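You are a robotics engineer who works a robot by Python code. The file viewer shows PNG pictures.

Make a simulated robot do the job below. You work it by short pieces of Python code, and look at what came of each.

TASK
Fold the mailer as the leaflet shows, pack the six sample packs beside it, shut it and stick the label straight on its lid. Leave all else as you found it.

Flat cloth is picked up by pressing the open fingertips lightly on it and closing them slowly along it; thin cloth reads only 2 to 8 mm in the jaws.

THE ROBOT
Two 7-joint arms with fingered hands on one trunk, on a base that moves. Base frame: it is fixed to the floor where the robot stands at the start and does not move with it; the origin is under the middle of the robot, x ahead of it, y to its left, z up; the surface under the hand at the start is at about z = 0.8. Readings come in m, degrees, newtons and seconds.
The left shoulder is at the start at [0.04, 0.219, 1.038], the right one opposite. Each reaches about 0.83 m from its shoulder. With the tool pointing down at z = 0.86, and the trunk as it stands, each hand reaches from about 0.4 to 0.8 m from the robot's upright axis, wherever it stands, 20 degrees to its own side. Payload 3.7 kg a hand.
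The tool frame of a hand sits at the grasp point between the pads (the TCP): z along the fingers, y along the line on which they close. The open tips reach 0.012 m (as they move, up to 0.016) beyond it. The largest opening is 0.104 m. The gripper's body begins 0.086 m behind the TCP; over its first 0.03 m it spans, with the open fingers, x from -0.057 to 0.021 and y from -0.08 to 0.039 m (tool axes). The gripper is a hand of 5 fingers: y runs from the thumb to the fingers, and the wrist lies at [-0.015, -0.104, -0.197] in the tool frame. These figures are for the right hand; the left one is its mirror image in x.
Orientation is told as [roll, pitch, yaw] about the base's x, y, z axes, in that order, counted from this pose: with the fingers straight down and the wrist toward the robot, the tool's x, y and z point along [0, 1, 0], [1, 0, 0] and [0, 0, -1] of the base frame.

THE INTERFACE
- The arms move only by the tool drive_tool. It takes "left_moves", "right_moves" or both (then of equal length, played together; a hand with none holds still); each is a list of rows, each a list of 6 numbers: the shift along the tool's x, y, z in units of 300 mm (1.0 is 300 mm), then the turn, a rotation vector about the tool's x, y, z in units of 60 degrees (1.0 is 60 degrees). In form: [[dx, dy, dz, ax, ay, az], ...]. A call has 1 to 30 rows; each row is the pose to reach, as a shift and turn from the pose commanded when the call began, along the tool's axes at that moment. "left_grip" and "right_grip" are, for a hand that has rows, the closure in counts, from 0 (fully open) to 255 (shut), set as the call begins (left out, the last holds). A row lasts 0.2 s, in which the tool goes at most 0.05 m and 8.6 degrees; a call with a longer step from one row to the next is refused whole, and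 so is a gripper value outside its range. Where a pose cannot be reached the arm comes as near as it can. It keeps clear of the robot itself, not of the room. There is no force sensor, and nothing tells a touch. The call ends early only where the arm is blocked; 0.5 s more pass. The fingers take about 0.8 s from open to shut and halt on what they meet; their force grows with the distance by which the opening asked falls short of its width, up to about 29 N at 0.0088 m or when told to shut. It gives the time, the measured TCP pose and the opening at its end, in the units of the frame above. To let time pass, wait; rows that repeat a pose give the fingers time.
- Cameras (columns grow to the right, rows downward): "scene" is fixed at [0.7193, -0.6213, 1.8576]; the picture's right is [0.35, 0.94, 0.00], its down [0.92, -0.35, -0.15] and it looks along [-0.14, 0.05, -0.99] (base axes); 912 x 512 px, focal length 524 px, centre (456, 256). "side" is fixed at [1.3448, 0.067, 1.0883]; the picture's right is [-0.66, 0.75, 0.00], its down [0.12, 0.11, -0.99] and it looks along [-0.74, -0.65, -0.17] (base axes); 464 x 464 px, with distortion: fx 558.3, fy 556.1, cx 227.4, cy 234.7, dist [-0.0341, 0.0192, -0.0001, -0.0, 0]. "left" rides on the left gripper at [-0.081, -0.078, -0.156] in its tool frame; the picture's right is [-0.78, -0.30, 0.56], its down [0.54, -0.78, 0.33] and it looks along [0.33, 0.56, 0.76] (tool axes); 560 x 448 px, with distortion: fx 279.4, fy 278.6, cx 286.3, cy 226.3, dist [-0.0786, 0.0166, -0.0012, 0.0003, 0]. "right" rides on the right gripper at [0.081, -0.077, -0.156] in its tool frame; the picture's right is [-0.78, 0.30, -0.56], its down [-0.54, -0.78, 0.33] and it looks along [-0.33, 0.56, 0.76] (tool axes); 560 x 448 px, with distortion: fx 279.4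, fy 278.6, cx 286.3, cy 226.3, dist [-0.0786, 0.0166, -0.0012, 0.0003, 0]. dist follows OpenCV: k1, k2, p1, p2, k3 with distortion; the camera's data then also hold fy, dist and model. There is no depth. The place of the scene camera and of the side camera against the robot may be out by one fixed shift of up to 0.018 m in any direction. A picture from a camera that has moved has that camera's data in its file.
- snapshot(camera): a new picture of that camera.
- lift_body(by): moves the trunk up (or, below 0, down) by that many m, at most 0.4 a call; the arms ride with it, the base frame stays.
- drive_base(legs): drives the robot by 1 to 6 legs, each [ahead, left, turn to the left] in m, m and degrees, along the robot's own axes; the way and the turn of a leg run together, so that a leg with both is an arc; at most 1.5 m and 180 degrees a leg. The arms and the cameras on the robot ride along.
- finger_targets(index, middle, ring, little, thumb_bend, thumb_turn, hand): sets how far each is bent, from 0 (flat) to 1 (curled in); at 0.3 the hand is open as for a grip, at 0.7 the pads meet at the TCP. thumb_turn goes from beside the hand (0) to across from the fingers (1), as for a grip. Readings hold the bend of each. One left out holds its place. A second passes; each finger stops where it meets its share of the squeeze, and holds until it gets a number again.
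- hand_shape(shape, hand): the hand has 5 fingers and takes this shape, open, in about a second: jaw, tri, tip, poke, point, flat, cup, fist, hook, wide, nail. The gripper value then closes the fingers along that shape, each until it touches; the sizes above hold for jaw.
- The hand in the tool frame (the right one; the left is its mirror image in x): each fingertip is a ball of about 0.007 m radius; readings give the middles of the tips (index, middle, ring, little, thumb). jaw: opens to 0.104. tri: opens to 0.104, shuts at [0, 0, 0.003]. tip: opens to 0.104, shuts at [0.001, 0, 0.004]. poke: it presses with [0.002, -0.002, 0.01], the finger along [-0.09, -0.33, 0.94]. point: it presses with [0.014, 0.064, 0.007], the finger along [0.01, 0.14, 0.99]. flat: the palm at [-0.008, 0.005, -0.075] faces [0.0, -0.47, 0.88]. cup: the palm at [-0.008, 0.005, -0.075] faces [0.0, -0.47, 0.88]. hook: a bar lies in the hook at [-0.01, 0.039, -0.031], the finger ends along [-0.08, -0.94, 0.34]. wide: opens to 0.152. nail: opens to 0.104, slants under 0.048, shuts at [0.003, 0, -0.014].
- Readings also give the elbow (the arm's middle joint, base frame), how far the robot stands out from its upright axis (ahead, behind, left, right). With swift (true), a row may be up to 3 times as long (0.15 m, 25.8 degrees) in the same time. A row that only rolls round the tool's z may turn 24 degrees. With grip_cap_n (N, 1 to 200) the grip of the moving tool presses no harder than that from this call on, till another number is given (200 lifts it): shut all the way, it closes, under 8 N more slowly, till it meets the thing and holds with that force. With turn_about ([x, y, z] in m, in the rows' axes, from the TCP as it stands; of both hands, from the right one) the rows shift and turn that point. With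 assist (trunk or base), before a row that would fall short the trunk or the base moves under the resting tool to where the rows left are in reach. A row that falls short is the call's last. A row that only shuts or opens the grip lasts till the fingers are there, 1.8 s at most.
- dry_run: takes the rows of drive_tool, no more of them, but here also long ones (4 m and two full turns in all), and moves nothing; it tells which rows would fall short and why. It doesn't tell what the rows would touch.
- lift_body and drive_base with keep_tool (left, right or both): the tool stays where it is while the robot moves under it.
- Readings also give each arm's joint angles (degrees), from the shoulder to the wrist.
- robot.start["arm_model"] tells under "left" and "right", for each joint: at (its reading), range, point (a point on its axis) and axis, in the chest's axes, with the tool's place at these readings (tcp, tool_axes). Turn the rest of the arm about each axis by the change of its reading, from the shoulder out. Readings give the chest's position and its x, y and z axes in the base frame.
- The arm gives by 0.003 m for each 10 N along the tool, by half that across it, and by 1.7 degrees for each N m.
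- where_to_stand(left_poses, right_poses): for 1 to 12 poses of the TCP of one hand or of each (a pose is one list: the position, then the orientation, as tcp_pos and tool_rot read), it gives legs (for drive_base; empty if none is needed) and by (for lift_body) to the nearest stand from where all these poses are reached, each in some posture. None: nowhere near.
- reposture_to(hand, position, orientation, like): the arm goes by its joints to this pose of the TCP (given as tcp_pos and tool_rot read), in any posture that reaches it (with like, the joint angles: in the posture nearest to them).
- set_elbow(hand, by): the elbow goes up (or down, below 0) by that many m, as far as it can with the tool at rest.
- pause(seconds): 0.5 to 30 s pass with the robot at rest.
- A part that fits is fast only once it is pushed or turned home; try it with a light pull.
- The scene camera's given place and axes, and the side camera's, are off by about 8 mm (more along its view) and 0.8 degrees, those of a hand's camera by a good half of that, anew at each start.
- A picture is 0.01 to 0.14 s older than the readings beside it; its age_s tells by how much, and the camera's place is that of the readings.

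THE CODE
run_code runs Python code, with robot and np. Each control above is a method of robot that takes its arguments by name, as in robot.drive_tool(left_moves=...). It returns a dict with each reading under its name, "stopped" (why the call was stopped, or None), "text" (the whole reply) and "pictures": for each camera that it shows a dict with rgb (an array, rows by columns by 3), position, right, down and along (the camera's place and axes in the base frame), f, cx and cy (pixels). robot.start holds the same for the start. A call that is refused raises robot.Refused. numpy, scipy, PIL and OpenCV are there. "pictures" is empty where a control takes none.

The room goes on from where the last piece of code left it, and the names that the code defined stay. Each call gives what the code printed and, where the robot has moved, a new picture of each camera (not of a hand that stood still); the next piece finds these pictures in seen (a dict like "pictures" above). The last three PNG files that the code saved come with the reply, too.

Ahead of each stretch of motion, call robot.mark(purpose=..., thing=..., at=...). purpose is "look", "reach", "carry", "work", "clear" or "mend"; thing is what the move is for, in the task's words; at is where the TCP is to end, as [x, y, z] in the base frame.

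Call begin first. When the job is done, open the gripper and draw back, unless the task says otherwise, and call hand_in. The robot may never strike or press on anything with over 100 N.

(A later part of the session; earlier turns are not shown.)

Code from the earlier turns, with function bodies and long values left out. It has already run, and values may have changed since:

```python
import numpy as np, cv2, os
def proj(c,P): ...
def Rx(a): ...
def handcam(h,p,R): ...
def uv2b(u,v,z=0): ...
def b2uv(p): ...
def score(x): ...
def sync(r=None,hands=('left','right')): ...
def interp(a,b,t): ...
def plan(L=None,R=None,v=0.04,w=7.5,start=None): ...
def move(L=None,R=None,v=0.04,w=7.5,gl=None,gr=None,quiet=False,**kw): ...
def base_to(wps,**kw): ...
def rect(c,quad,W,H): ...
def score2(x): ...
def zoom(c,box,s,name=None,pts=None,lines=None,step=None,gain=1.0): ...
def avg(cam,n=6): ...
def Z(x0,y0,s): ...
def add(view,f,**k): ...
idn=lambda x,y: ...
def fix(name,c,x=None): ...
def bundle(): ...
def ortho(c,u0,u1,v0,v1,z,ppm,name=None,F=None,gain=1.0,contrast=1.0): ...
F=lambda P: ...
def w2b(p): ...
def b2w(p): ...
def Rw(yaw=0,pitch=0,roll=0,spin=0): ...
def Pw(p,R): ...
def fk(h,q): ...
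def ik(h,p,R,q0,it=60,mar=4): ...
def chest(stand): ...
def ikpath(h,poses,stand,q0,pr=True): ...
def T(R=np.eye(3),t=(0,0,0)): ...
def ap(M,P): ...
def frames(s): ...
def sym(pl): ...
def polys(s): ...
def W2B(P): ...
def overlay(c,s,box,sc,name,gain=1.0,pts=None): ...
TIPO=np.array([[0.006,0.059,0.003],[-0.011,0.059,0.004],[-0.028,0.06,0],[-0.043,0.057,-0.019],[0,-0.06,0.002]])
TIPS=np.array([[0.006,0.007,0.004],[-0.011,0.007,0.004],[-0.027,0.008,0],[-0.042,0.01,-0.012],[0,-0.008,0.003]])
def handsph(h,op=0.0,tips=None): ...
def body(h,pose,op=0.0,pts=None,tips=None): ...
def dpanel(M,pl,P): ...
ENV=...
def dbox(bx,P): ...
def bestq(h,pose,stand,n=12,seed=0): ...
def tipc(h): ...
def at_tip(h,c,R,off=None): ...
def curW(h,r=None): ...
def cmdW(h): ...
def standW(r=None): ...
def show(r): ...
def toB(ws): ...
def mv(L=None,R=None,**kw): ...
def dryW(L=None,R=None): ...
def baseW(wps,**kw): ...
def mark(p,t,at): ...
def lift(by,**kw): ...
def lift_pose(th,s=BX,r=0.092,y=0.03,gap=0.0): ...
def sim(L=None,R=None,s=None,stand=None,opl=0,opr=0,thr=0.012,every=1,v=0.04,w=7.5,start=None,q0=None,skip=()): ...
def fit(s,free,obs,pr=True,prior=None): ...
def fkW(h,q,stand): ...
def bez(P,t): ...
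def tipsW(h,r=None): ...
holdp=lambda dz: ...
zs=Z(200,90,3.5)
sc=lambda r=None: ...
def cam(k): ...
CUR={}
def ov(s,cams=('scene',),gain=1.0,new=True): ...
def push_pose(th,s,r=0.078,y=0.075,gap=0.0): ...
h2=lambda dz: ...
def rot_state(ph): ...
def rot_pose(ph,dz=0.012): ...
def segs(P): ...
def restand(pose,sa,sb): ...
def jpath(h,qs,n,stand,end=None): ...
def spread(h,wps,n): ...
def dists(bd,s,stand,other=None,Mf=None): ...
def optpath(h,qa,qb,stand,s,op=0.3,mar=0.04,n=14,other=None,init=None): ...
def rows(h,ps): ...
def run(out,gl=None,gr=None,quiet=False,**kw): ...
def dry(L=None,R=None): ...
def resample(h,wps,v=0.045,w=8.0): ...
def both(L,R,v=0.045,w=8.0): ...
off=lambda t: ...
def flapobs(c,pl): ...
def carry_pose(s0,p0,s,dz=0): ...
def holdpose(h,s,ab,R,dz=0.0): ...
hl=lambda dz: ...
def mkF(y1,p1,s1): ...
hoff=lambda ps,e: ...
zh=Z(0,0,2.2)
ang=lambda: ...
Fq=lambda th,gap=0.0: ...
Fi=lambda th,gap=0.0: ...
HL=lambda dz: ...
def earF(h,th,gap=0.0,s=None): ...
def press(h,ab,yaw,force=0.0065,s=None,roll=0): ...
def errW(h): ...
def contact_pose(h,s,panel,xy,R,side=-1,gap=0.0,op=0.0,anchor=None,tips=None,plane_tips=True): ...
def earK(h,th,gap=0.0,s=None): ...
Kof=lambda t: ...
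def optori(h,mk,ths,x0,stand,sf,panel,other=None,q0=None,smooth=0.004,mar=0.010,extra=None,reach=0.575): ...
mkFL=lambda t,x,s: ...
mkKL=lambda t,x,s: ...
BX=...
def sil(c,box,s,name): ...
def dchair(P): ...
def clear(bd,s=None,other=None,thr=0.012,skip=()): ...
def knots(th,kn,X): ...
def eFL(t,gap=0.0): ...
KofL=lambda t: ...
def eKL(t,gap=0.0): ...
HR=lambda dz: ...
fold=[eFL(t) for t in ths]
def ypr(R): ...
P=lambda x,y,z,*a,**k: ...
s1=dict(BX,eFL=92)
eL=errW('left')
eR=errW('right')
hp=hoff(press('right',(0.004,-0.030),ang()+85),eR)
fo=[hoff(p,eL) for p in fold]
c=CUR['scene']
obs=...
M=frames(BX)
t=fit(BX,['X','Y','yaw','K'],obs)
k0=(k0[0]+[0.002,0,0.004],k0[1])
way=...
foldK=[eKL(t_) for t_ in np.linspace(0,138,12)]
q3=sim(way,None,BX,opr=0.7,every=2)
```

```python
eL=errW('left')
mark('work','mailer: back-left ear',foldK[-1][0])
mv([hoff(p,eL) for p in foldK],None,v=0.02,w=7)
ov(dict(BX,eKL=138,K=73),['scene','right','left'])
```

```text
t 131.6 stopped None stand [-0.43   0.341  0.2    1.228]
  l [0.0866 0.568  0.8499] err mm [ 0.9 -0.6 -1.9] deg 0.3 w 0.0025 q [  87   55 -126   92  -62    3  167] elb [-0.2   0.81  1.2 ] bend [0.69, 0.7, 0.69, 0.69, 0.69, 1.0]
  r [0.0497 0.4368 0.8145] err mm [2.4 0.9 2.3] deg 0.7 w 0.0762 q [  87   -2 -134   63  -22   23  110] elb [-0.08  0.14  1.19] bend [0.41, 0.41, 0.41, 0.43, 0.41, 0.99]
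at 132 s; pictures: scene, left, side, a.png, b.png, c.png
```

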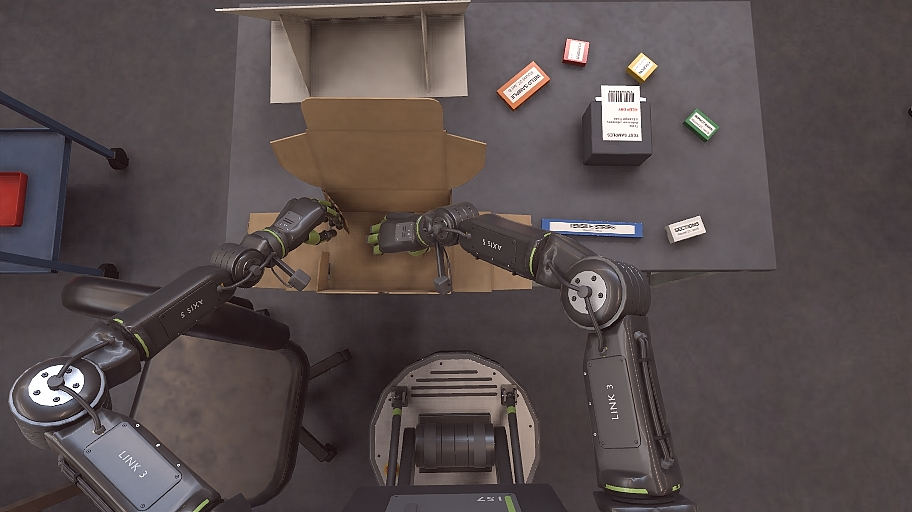

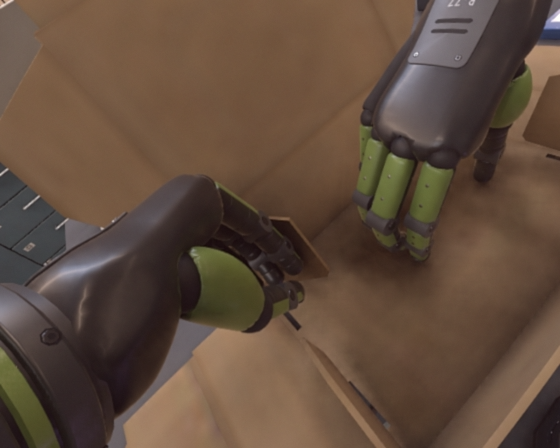

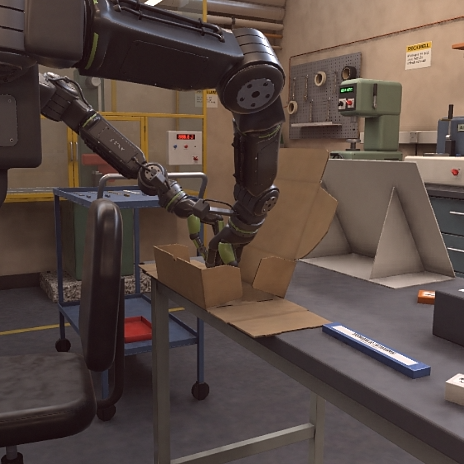

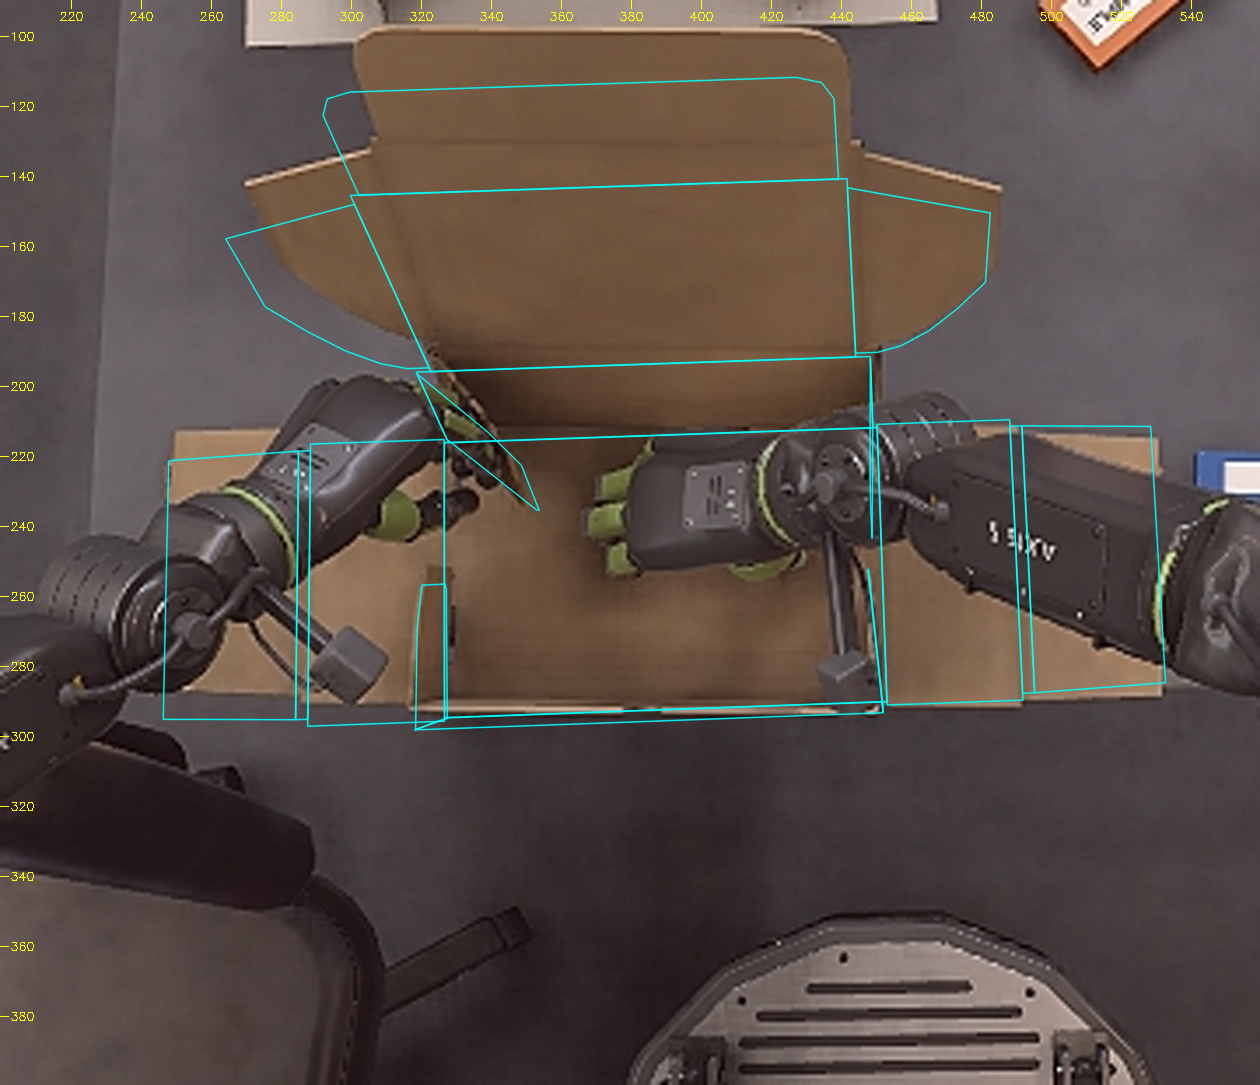

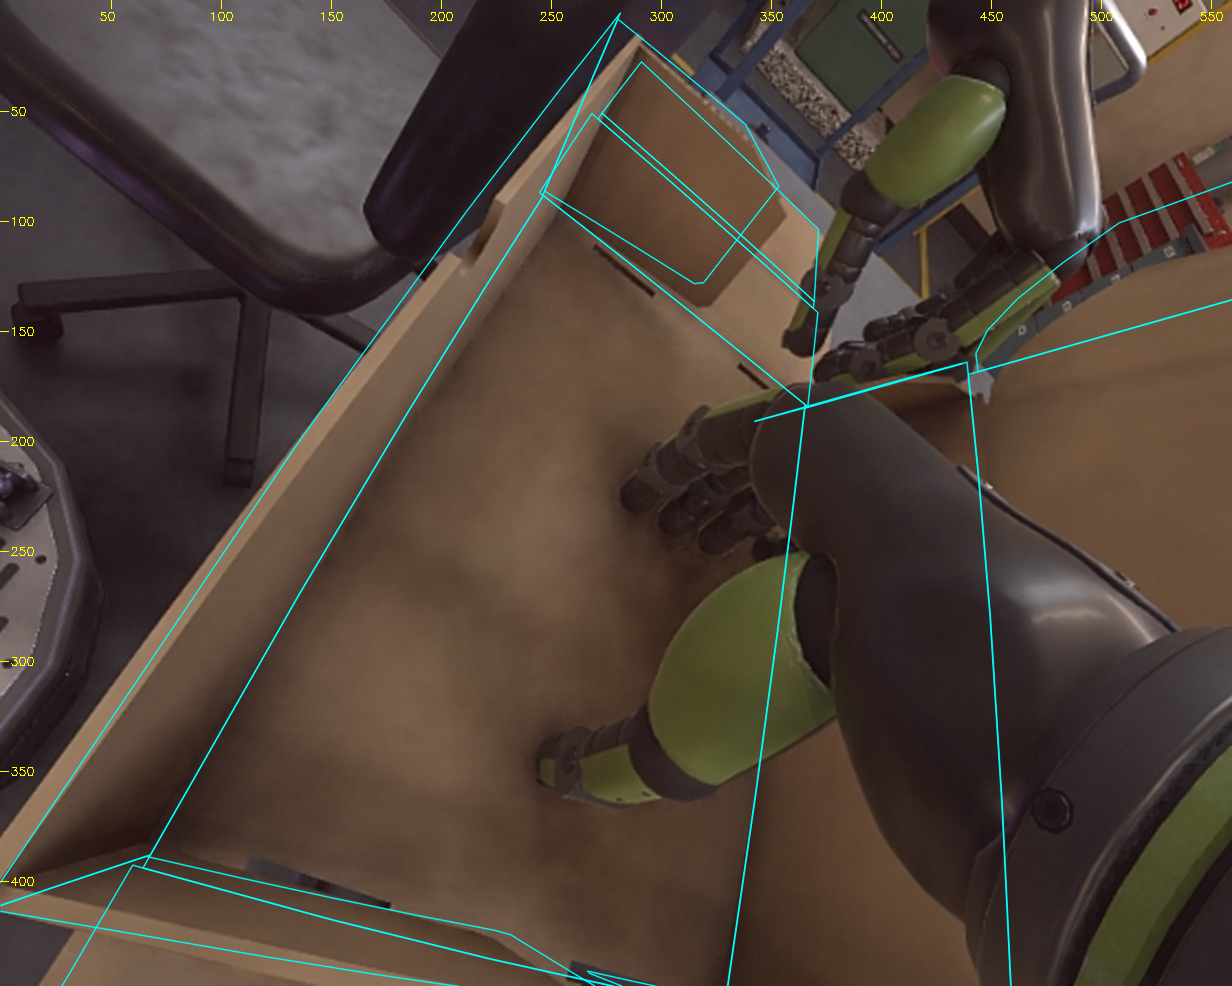

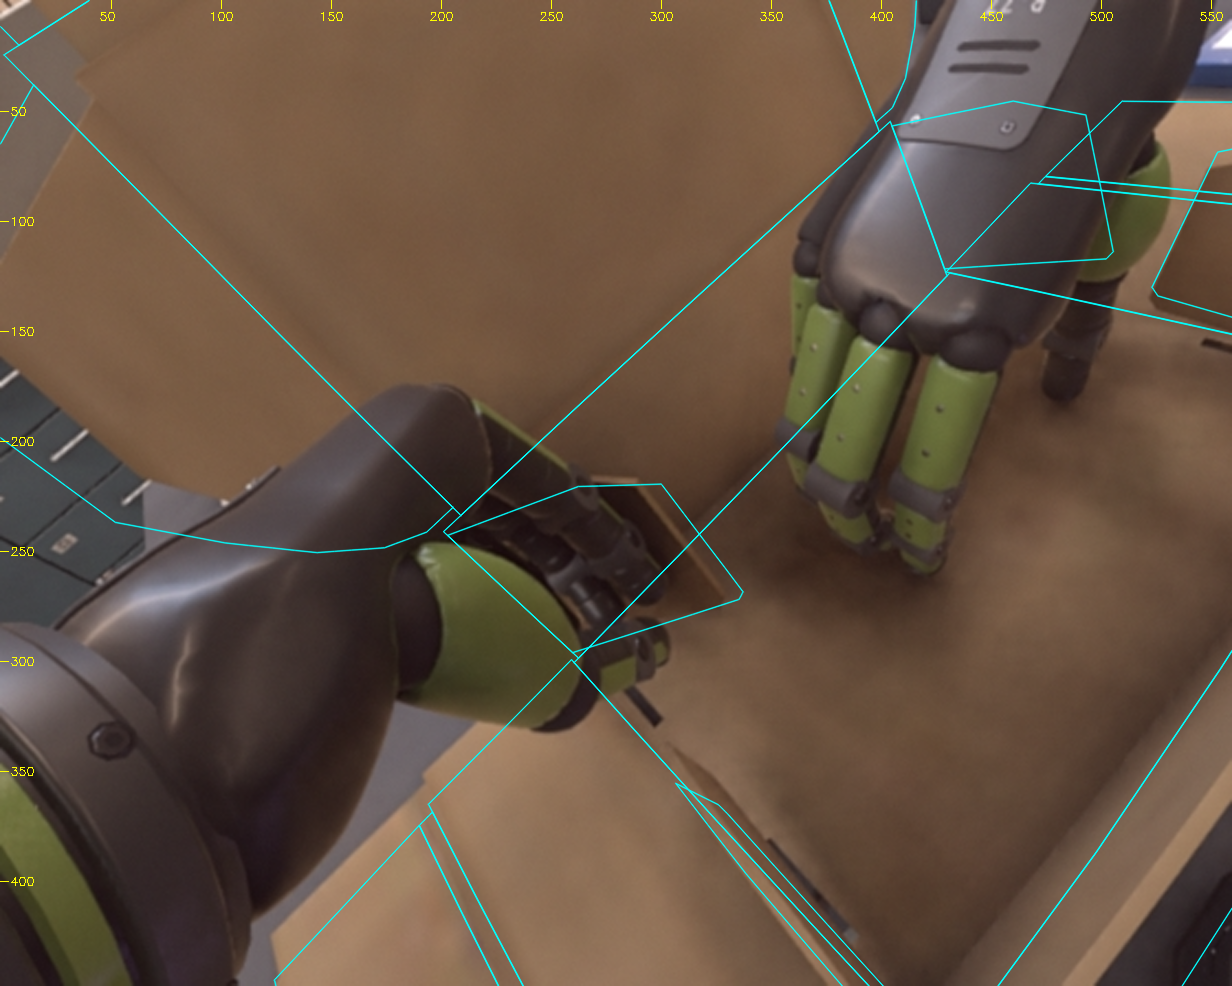

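```python
c=CUR['scene'];cl=CUR['left'];cr=CUR['right']
obs=[(c,'iL',(0.076,-0.076),zs(175,431)),(c,'iR',(0.076,0.076),zs(1158,437)),(c,'iR',(0.076,-0.076),zs(1162,695)),(c,'sR',(0.0785,-0.083),zs(1021,707)),(c,'dL',(0.069,-0.129),zs(245,184)),(c,'dR',(0.069,0.129),zs(1002,187)),
 (cl,'eKL',(0.077,-0.061),zh(636,481)),(cl,'eKL',(0.077,-0.008),zh(730,604)),(cl,'sL',(0.0785,-0.083),zh(423,775)),(cr,'F',(0.078,-0.125),zh(638,40)),(c,'F',(0.078,-0.125),zs(410,707)),(c,'F',(0.078,0.125),zs(881,712)),
 (cr,'eFL',(0.077,0.061),zh(786,212)),(cr,'eFL',(0.074,0.005),zh(700,306))]
t=fit(dict(BX,eKL=130),['X','Y','yaw','K','lid','eKL','F','eFL'],obs)
ov(t,['scene','left'],new=False)
```

```text
{'X': 0.0476, 'Y': 0.4644, 'yaw': 359.2, 'K': 69.5, 'lid': -2.7, 'eKL': 128.6, 'F': 81.6, 'eFL': 97.9} res [2.  0.2 0.5 0.2 0.6 0.3 1.5 3.  1.8 5.1 2.  0.6 1.  0.2]
at 132 s; pictures: a.png, b.png
```

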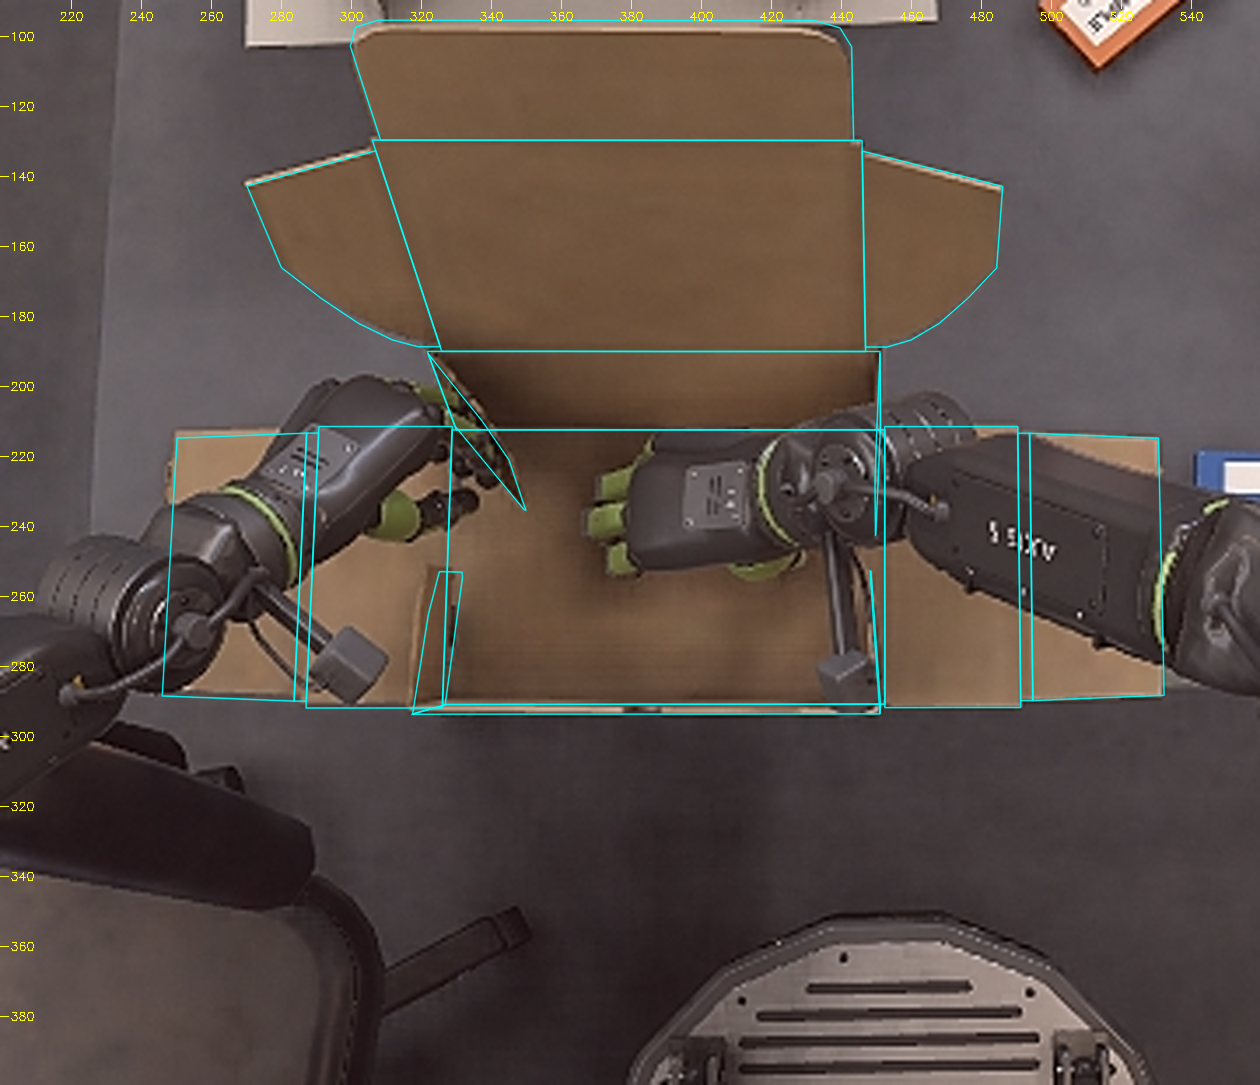

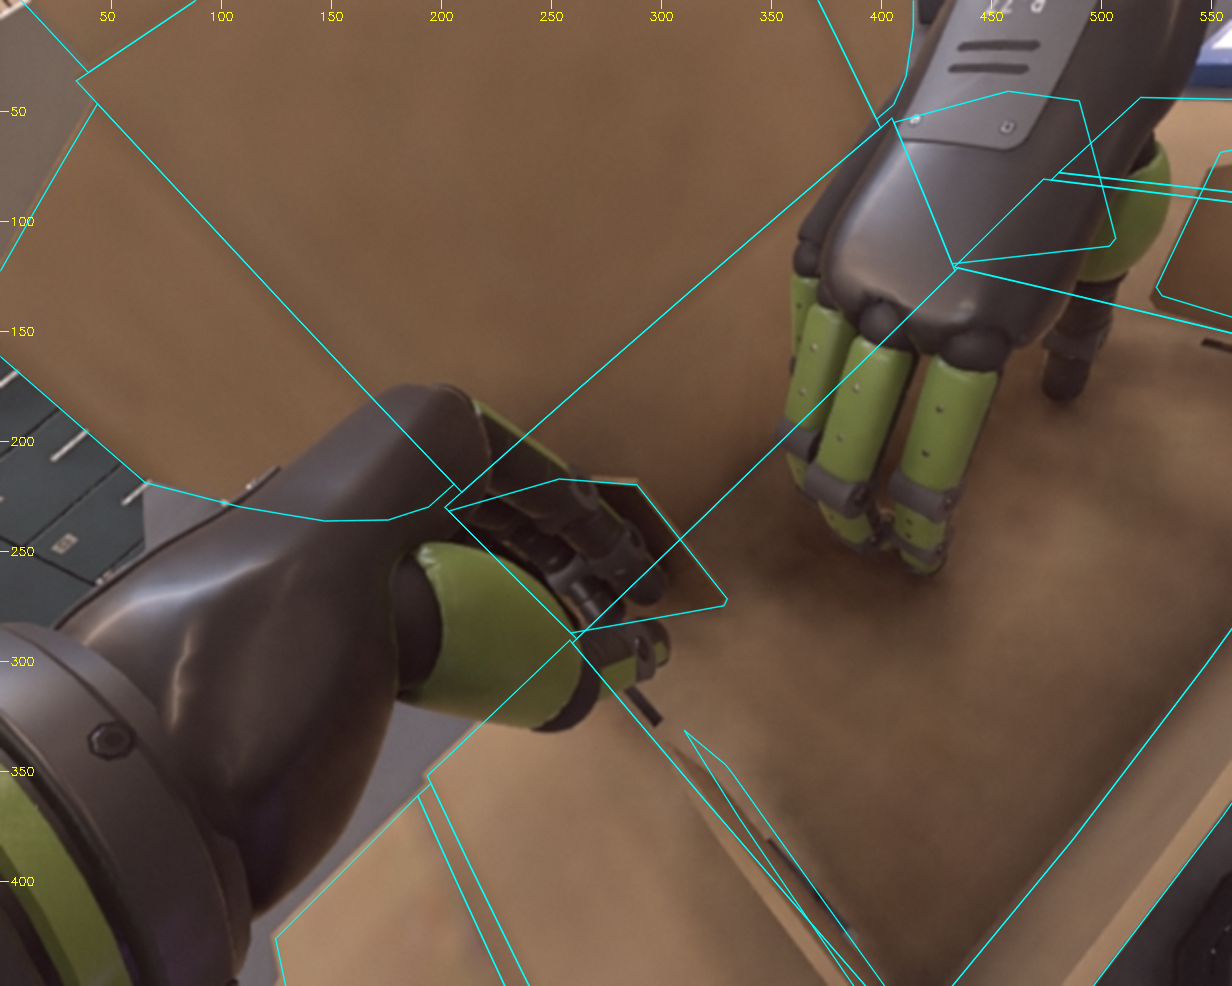

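```python
BX.update(t);BX.update(eFL=95,lid=0,K=69)
print(TIPS,TIPO,ENV)
sg=lambda h:np.array([1 if h=='right' else -1,1,1])
def sideL(th,gap=0.0,s=None):
    s=dict(s or BX,sL=th);k=lambda v:np.interp(th,[0,30,60,92],v)
    # panel y of sL runs toward the front
    return contact_pose('left',s,'sL',(0.066,0.066),Rw(yaw=k([8,4,-4,-12]),pitch=k([58,56,50,44]),roll=k([0,4,6,6])),op=1.0,anchor=TIPO[0]*sg('left'),gap=gap)
M=frames(BX);print(ap(M['sL'],[0.066,0.066,0]),ap(M['sL'],[0.066,0.083,0]))
def tipsAt(h,ps,tp=None): return (np.array(TIPO if tp is None else tp)*sg(h))@ps[1].T+ps[0]
for th in (0,15,30,45,60,75,90):
    ps=sideL(th);print(th,ps[0].round(3),tipsAt('left',ps).round(3).tolist())
out=[eKL(120,0.0),eKL(100,0.002),eKL(85,0.005),P(0.058,0.635,0.850,-28,10,-16)]
s0=sideL(0,0.008)
ap_=[P(0.0,0.645,0.875,-18,16,-8),P(-0.07,0.645,0.865,-2,30,-2),P(-0.11,0.650,0.80,7,48,0),(s0[0]+[-0.035,-0.004,0.0],s0[1]),s0]
s2=dict(BX,eKL=85,K=72)
q1=sim(out,None,s2,opr=0.7,v=0.03)
q2=sim(ap_,None,s2,opl=1,opr=0.7,start={'left':out[-1],'right':cmdW('right')},q0=q1)
rs=[sideL(th) for th in np.linspace(0,90,10)]
q3=sim(rs,None,lambda u:dict(s2,sL=90*u),opl=1,opr=0.7,start={'left':s0,'right':cmdW('right')},q0=q2,v=0.03)
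```

```text
[[ 0.006  0.007  0.004]
 [-0.011  0.007  0.004]
 [-0.027  0.008  0.   ]
 [-0.042  0.01  -0.012]
 [ 0.    -0.008  0.003]] [[ 0.006  0.059  0.003]
 [-0.011  0.059  0.004]
 [-0.028  0.06   0.   ]
 [-0.043  0.057 -0.019]
 [ 0.    -0.06   0.002]] {'table': ([0, -0.328, 0.768], [0.594, 0.799, 0.8035]), 'apron': ([0.025, -0.3, 0.71], [0.57, 0.77, 0.77]), 'stand': ([0.366, 0.295, 0.8], [0.58, 0.72, 1.07]), 'seat': ([-0.6, 0.71, 0.0], [-0.1, 1.2, 0.56]), 'disp': ([0.218, -0.06, 0.8], [0.365, 0.06, 0.878])}
[[-0.0155  0.6589  0.805 ]] [[-0.0325  0.6591  0.805 ]]
0 [-0.05   0.66   0.735] [[-0.016, 0.659, 0.784], [-0.017, 0.676, 0.783], [-0.022, 0.692, 0.786], [-0.042, 0.705, 0.794], [-0.08, 0.656, 0.683]]
15 [-0.051  0.664  0.756] [[-0.015, 0.661, 0.804], [-0.017, 0.678, 0.804], [-0.022, 0.695, 0.807], [-0.041, 0.707, 0.815], [-0.082, 0.661, 0.705]]
30 [-0.052  0.663  0.774] [[-0.016, 0.66, 0.821], [-0.017, 0.677, 0.821], [-0.022, 0.693, 0.825], [-0.041, 0.705, 0.834], [-0.083, 0.661, 0.723]]
45 [-0.054  0.659  0.793] [[-0.016, 0.653, 0.838], [-0.016, 0.67, 0.839], [-0.02, 0.686, 0.843], [-0.038, 0.7, 0.853], [-0.088, 0.659, 0.744]]
60 [-0.056  0.649  0.811] [[-0.016, 0.641, 0.854], [-0.015, 0.658, 0.854], [-0.018, 0.674, 0.859], [-0.034, 0.688, 0.869], [-0.093, 0.652, 0.764]]
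75 [-0.058  0.635  0.824] [[-0.016, 0.623, 0.865], [-0.014, 0.64, 0.866], [-0.016, 0.657, 0.87], [-0.031, 0.672, 0.882], [-0.097, 0.64, 0.779]]
90 [-0.059  0.617  0.832] [[-0.016, 0.603, 0.871], [-0.013, 0.619, 0.872], [-0.013, 0.636, 0.876], [-0.027, 0.652, 0.889], [-0.1, 0.626, 0.789]]
0 l [0.082 0.582 0.847] [  78   57 -114   87  -43   14  140] eKL/tip:-3 eKL/fing:-6
1 l [0.075 0.602 0.842] [  71   59 -105   82  -40   23  132] eKL/tip:-7 eKL/fing:-10
2 l [0.078 0.617 0.841] [  69   59 -102   78  -37   28  127] eKL/tip:4 eKL/fing:4 CHAIR/fore:53
3 l [0.058 0.635 0.85 ] [  71   67 -105   89  -40   17  131]  CHAIR/wrist:37
0 l [0.039 0.638 0.858] [  81   71 -120   98  -38    6  131] eKL/tip:6 eKL/fing:10 CHAIR/wrist:38
1 l [0.019 0.642 0.867] [  85   75 -125  106    0   -4   91] eKL/tip:11 CHAIR/wrist:43
2 l [0.    0.645 0.875] [  76   81 -116  114   -6  -12   93]  CHAIR/wrist:51
3 l [-0.018  0.645  0.872] [  63   83 -107  119  -25  -21  109]  CHAIR/wrist:54
4 l [-0.035  0.645  0.87 ] [  55   84 -105  124  -36  -32  117]  CHAIR/palm:57
5 l [-0.053  0.645  0.867] [  48   84 -104  127  -44  -44  121] 
6 l [-0.07   0.645  0.865] [  42   82 -104  129  -50  -56  123] 
7 l [-0.083  0.647  0.843] [  33   76 -104  124  -60  -69  128]  CHAIR/fing:53
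8 l [-0.097  0.648  0.822] [  26   69 -103  117  -67  -80  132]  CHAIR/fing:47
9 l [-0.11  0.65  0.8 ] [  18   63 -100  109  -72  -89  134]  CHAIR/tip:44
10 l [-0.097  0.653  0.764] [ 14  55 -96  95 -76 -90 140]  CHAIR/tip:42
11 l [-0.085  0.656  0.727] [ 10  46 -91  78 -80 -91 147]  CHAIR/fing:41
12 l [-0.05   0.66   0.727] [ 13  46 -89  76 -80 -86 148] table/tip:9 sL/fing:12 CHAIR/fing:38
0 l [-0.05   0.66   0.735] [ 12  47 -86  78 -81 -85 147] table/tip:9 sL/tip:8 sL/fing:4 rL/tip:9 rL/fing:6 iL/tip:7 iL/fing:8 CHAIR/fing:38
1 l [-0.05   0.663  0.75 ] [ 11  50 -85  84 -81 -83 144] table/tip:8 sL/tip:5 sL/fing:0 rL/tip:8 rL/fing:5 iL/tip:8 iL/fing:6 CHAIR/fing:36
2 l [-0.051  0.664  0.762] [ 10  52 -83  88 -80 -82 141] table/tip:10 sL/tip:5 sL/fing:0 rL/tip:10 rL/fing:8 iL/tip:11 iL/fing:8 CHAIR/fing:35
3 l [-0.052  0.663  0.774] [ 10  54 -82  92 -80 -81 138] sL/tip:5 sL/fing:0 rL/tip:10 rL/fing:7 iL/fing:10 CHAIR/fing:36
4 l [-0.053  0.661  0.787] [ 10  58 -82  97 -80 -78 136] sL/tip:5 sL/fing:0 rL/tip:9 rL/fing:5 iL/fing:11 CHAIR/fing:38
5 l [-0.055  0.656  0.799] [ 10  61 -81 101 -79 -75 134] sL/tip:5 sL/fing:0 rL/tip:8 rL/fing:4 iL/fing:8 CHAIR/fing:41
6 l [-0.056  0.649  0.811] [ 11  64 -81 106 -78 -72 132] sL/tip:4 sL/fing:0 rL/tip:7 rL/fing:2 iL/tip:11 iL/fing:6 CHAIR/fing:48
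7 l [-0.057  0.64   0.82 ] [ 11  66 -81 110 -77 -69 130] sL/tip:3 sL/fing:0 rL/tip:5 rL/fing:2 iL/tip:10 iL/fing:5 CHAIR/fing:57
8 l [-0.058  0.629  0.828] [ 12  68 -81 113 -76 -66 128] sL/tip:2 sL/fing:0 rL/tip:4 rL/fing:1 iL/tip:9 iL/fing:4
9 l [-0.059  0.617  0.832] [ 13  69 -81 115 -74 -62 126] F/fing:4 eFL/tip:5 eFL/fing:4 sL/tip:1 sL/fing:0 rL/tip:2 rL/fing:1 iL/tip:7 iL/fing:3
at 132 s; pictures: none, as the robot has not moved
```

```python
print([j['range'] for j in robot.start['arm_model']['left']['joints']] if 'joints' in robot.start['arm_model']['left'] else robot.start['arm_model']['left'].keys())
def sideL(th,gap=0.0,s=None):
    s=dict(s or BX,sL=th);k=lambda v:np.interp(th,[0,30,60,92],v)
    return contact_pose('left',s,'sL',(0.066,0.066),Rw(yaw=k([6,3,-5,-14]),pitch=k([55,53,48,42]),roll=k([0,4,6,6])),op=1.0,anchor=TIPO[0]*sg('left'),gap=gap)
s0=sideL(0,0.008)
ap_=[P(0.0,0.645,0.875,-18,16,-8),P(-0.07,0.645,0.860,-2,30,-2),P(-0.105,0.650,0.79,5,46,0),(s0[0]+[-0.035,-0.004,0.002],s0[1]),(s0[0]+[-0.004,0,0],s0[1])]
eL=errW('left')
print(dryW([hoff(p,eL) for p in out+ap_],None))
```

```text
dict_keys(['at', 'range', 'point', 'axis', 'slides', 'tcp', 'tool_axes'])
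DRY: every row is in reach
True
at 132 s; pictures: scene, side
```

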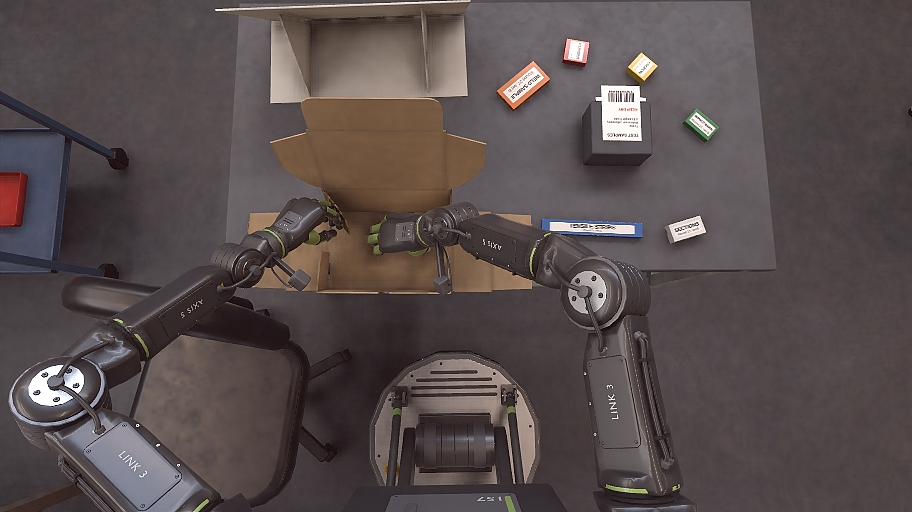

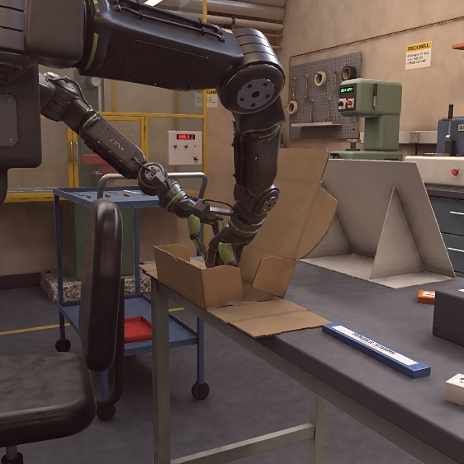

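```python
print(robot.start['arm_model']['left']['range'])
mark('clear','mailer: back-left ear',out[-1][0])
hp2=(hp[0]+[0,0,-0.0015],hp[1])
a_,b_=both([hoff(p,eL) for p in out+ap_[:1]],[hp2],v=0.03)
mv(a_,b_,v=0.05,quiet=True)
mark('reach','mailer: left side wall',s0[0])
mv([hoff(p,eL) for p in ap_[1:]],None,v=0.035,w=7,gl=0)
BX.update(eKL=85,K=72)
ov(BX,['scene','left','side'])
print(tipsW('left'))
```

```text
[[-66.0, 170.0], [-23.0, 147.0], [-147.0, 147.0], [2.0, 144.0], [-164.0, 164.0], [-115.0, 115.0], [-172.0, 172.0]]
t 136.9 stopped None stand [-0.431  0.341  0.2    1.236]
  l [-0.0574  0.6597  0.7301] err mm [-0.3 -1.9  0.6] deg 0.6 w 0.0945 q [  27   46 -113   78  -68  -93  152] elb [-0.3   0.77  1.03] bend [0.31, 0.3, 0.3, 0.33, 0.35, 0.97]
  r [0.0481 0.4373 0.8147] err mm [0.8 1.3 4. ] deg 0.6 w 0.0749 q [  82    1 -127   62  -36   25  118] elb [-0.08  0.13  1.18] bend [0.41, 0.41, 0.41, 0.42, 0.42, 0.99]
[[-0.0211  0.6576  0.7758]
 [-0.0209  0.6737  0.7768]
 [-0.0255  0.6895  0.7788]
 [-0.0449  0.7029  0.7844]
 [-0.09    0.6562  0.6814]]
at 140 s; pictures: scene, left, side, a.png, b.png, c.png
```

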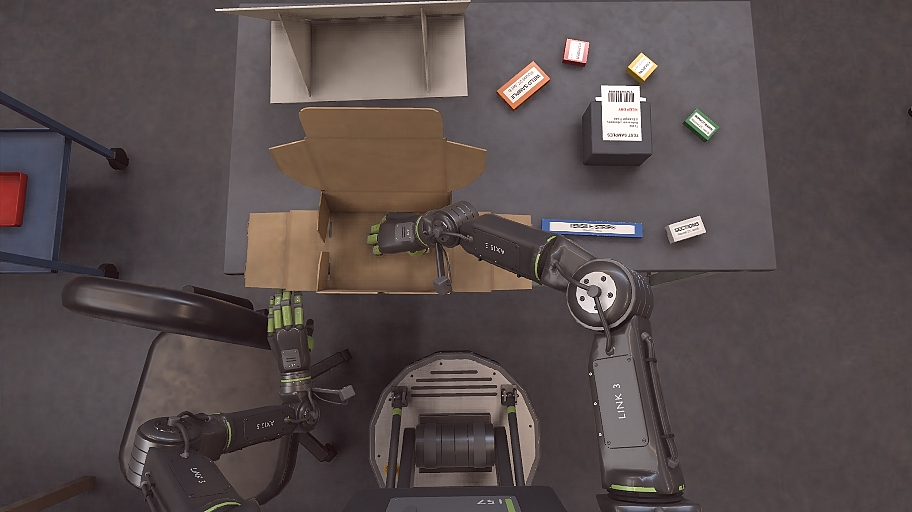

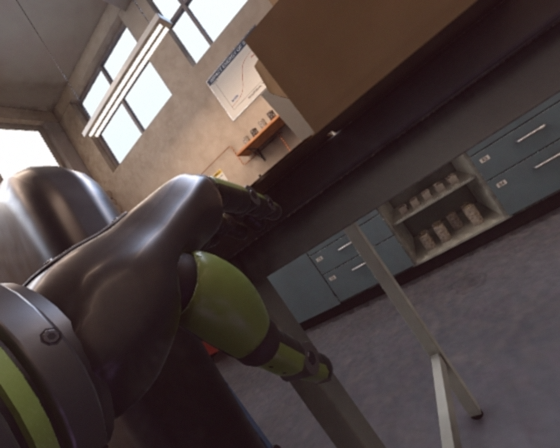

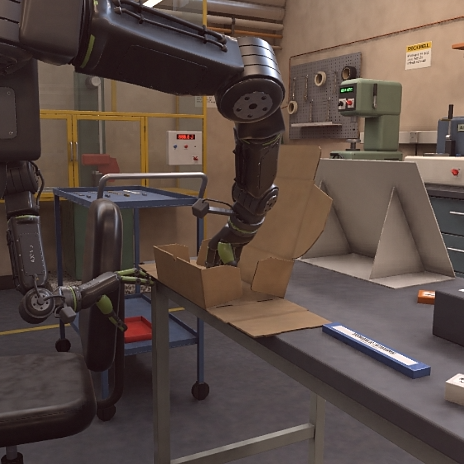

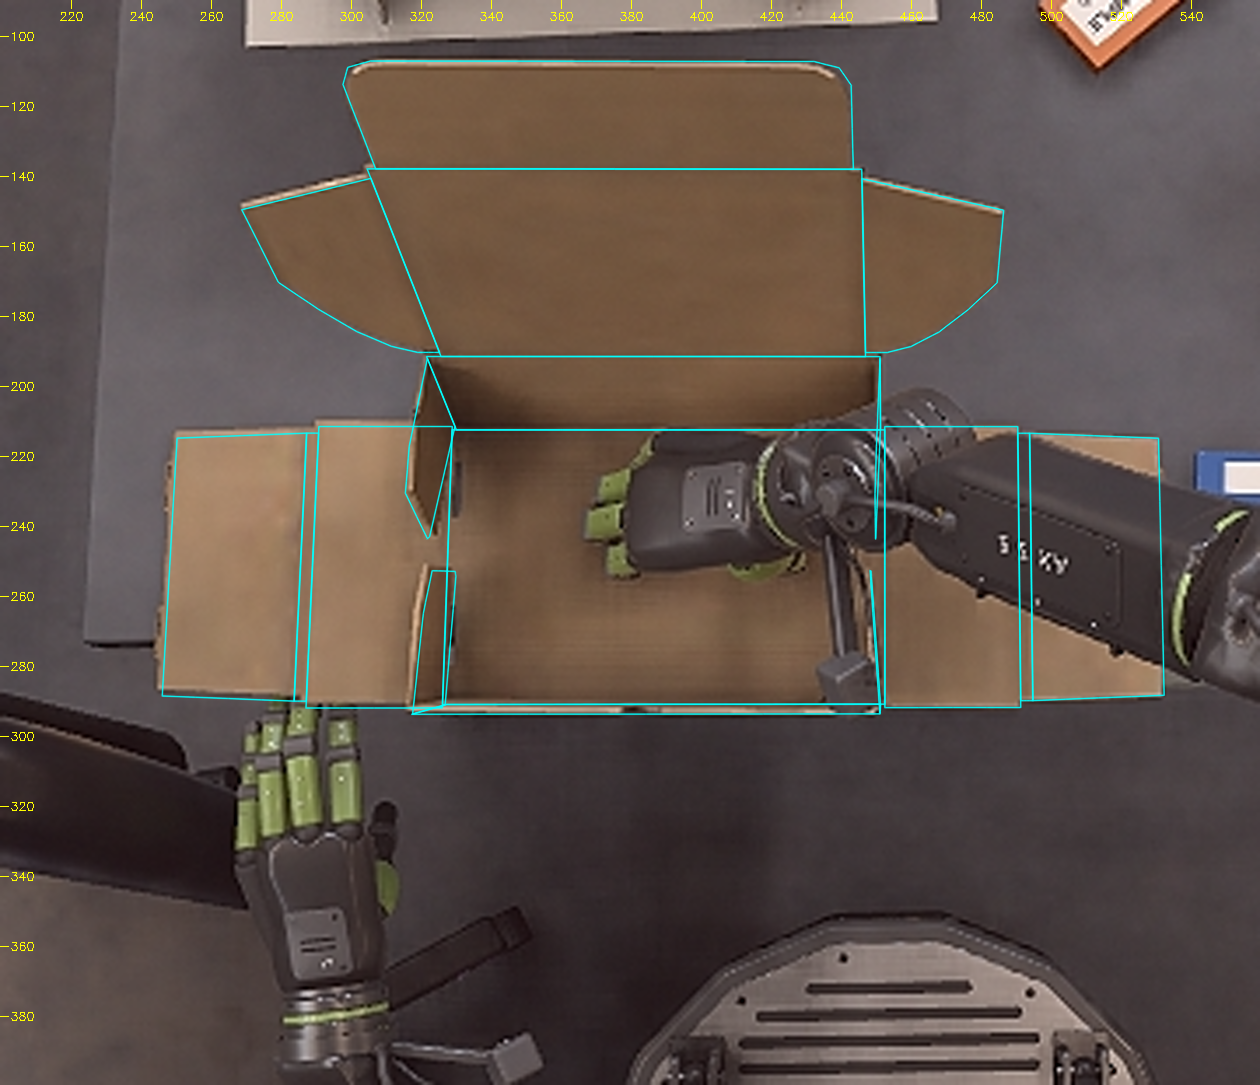

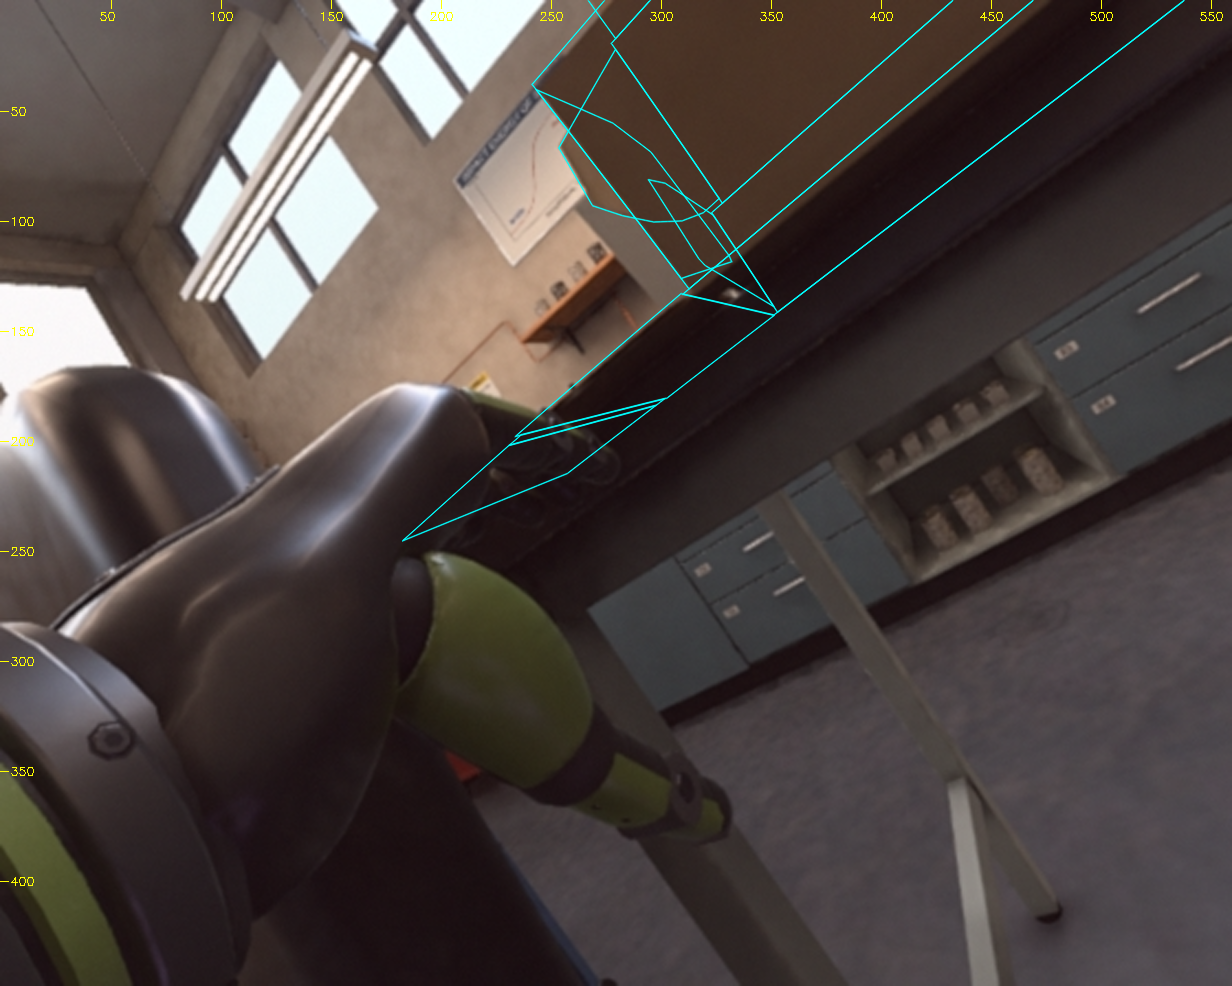

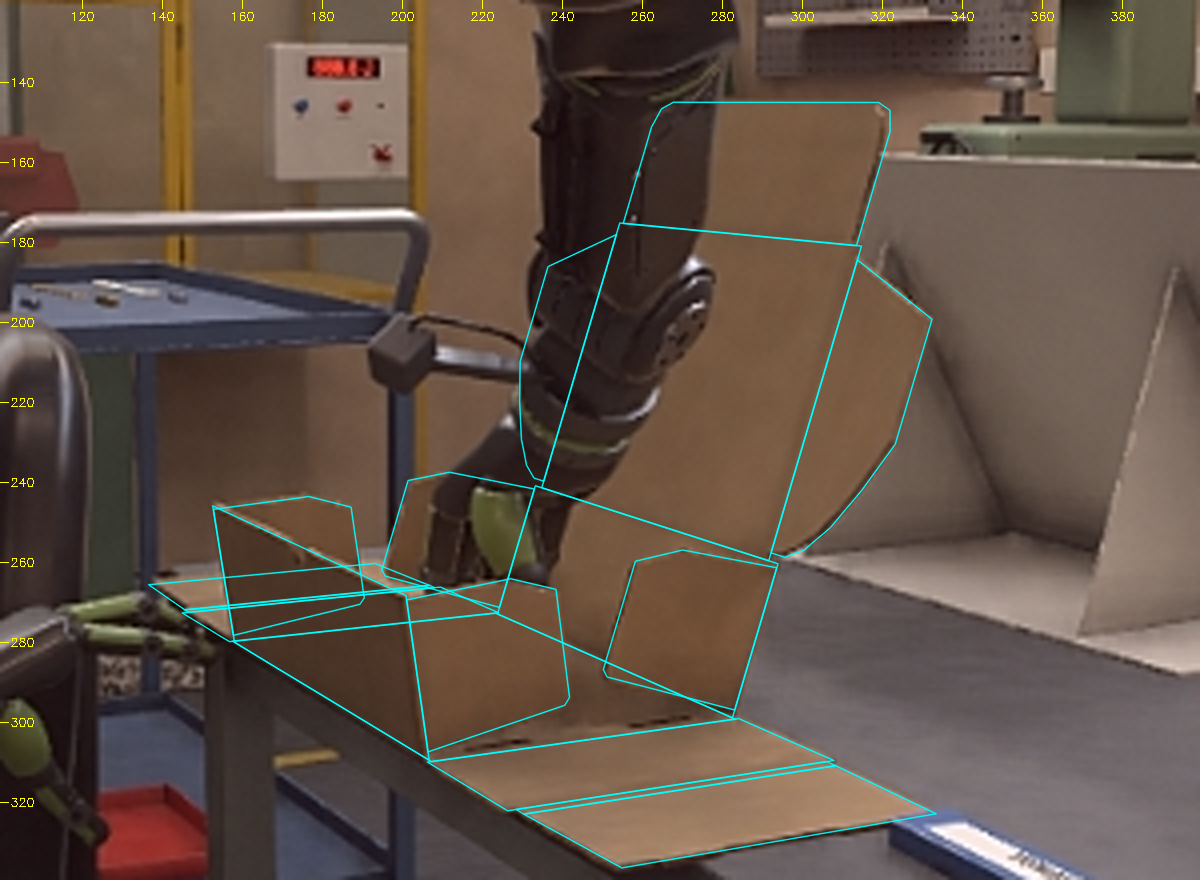

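```python
BX.update(X=0.0486,Y=0.465,yaw=359.0,eFL=93.5,eKL=86)
eL=errW('left')
rs=[sideL(th) for th in np.linspace(0,90,10)]
print([tipsAt('left',p)[:2].round(3).tolist() for p in rs[:2]])
mark('work','mailer: left side wall',rs[-1][0])
mv([hoff(p,eL) for p in rs],None,v=0.016,w=6)
ov(dict(BX,sL=90),['scene','left','right'])
print(tipsW('left'))
```

```text
[[[-0.014, 0.66, 0.782], [-0.015, 0.677, 0.782]], [[-0.014, 0.662, 0.797], [-0.015, 0.679, 0.797]]]
t 143.2 stopped None stand [-0.431  0.341  0.2    1.236]
  l [-0.0553  0.6201  0.8341] err mm [ 2.9 -0.8  0.8] deg 0.2 w 0.0964 q [  43   69 -116  114  -70  -69  131] elb [-0.31  0.84  1.13] bend [0.3, 0.3, 0.3, 0.32, 0.35, 0.97]
  r [0.0505 0.4378 0.8146] err mm [3.2 1.8 3.9] deg 0.6 w 0.0765 q [  82    1 -127   62  -36   25  118] elb [-0.08  0.13  1.18] bend [0.41, 0.41, 0.41, 0.42, 0.4, 0.99]
[[-0.0127  0.6043  0.8707]
 [-0.0082  0.6197  0.8726]
 [-0.008   0.6359  0.8764]
 [-0.0204  0.6538  0.8885]
 [-0.0965  0.6299  0.7934]]
at 146 s; pictures: scene, left, side, a.png, b.png, c.png
```

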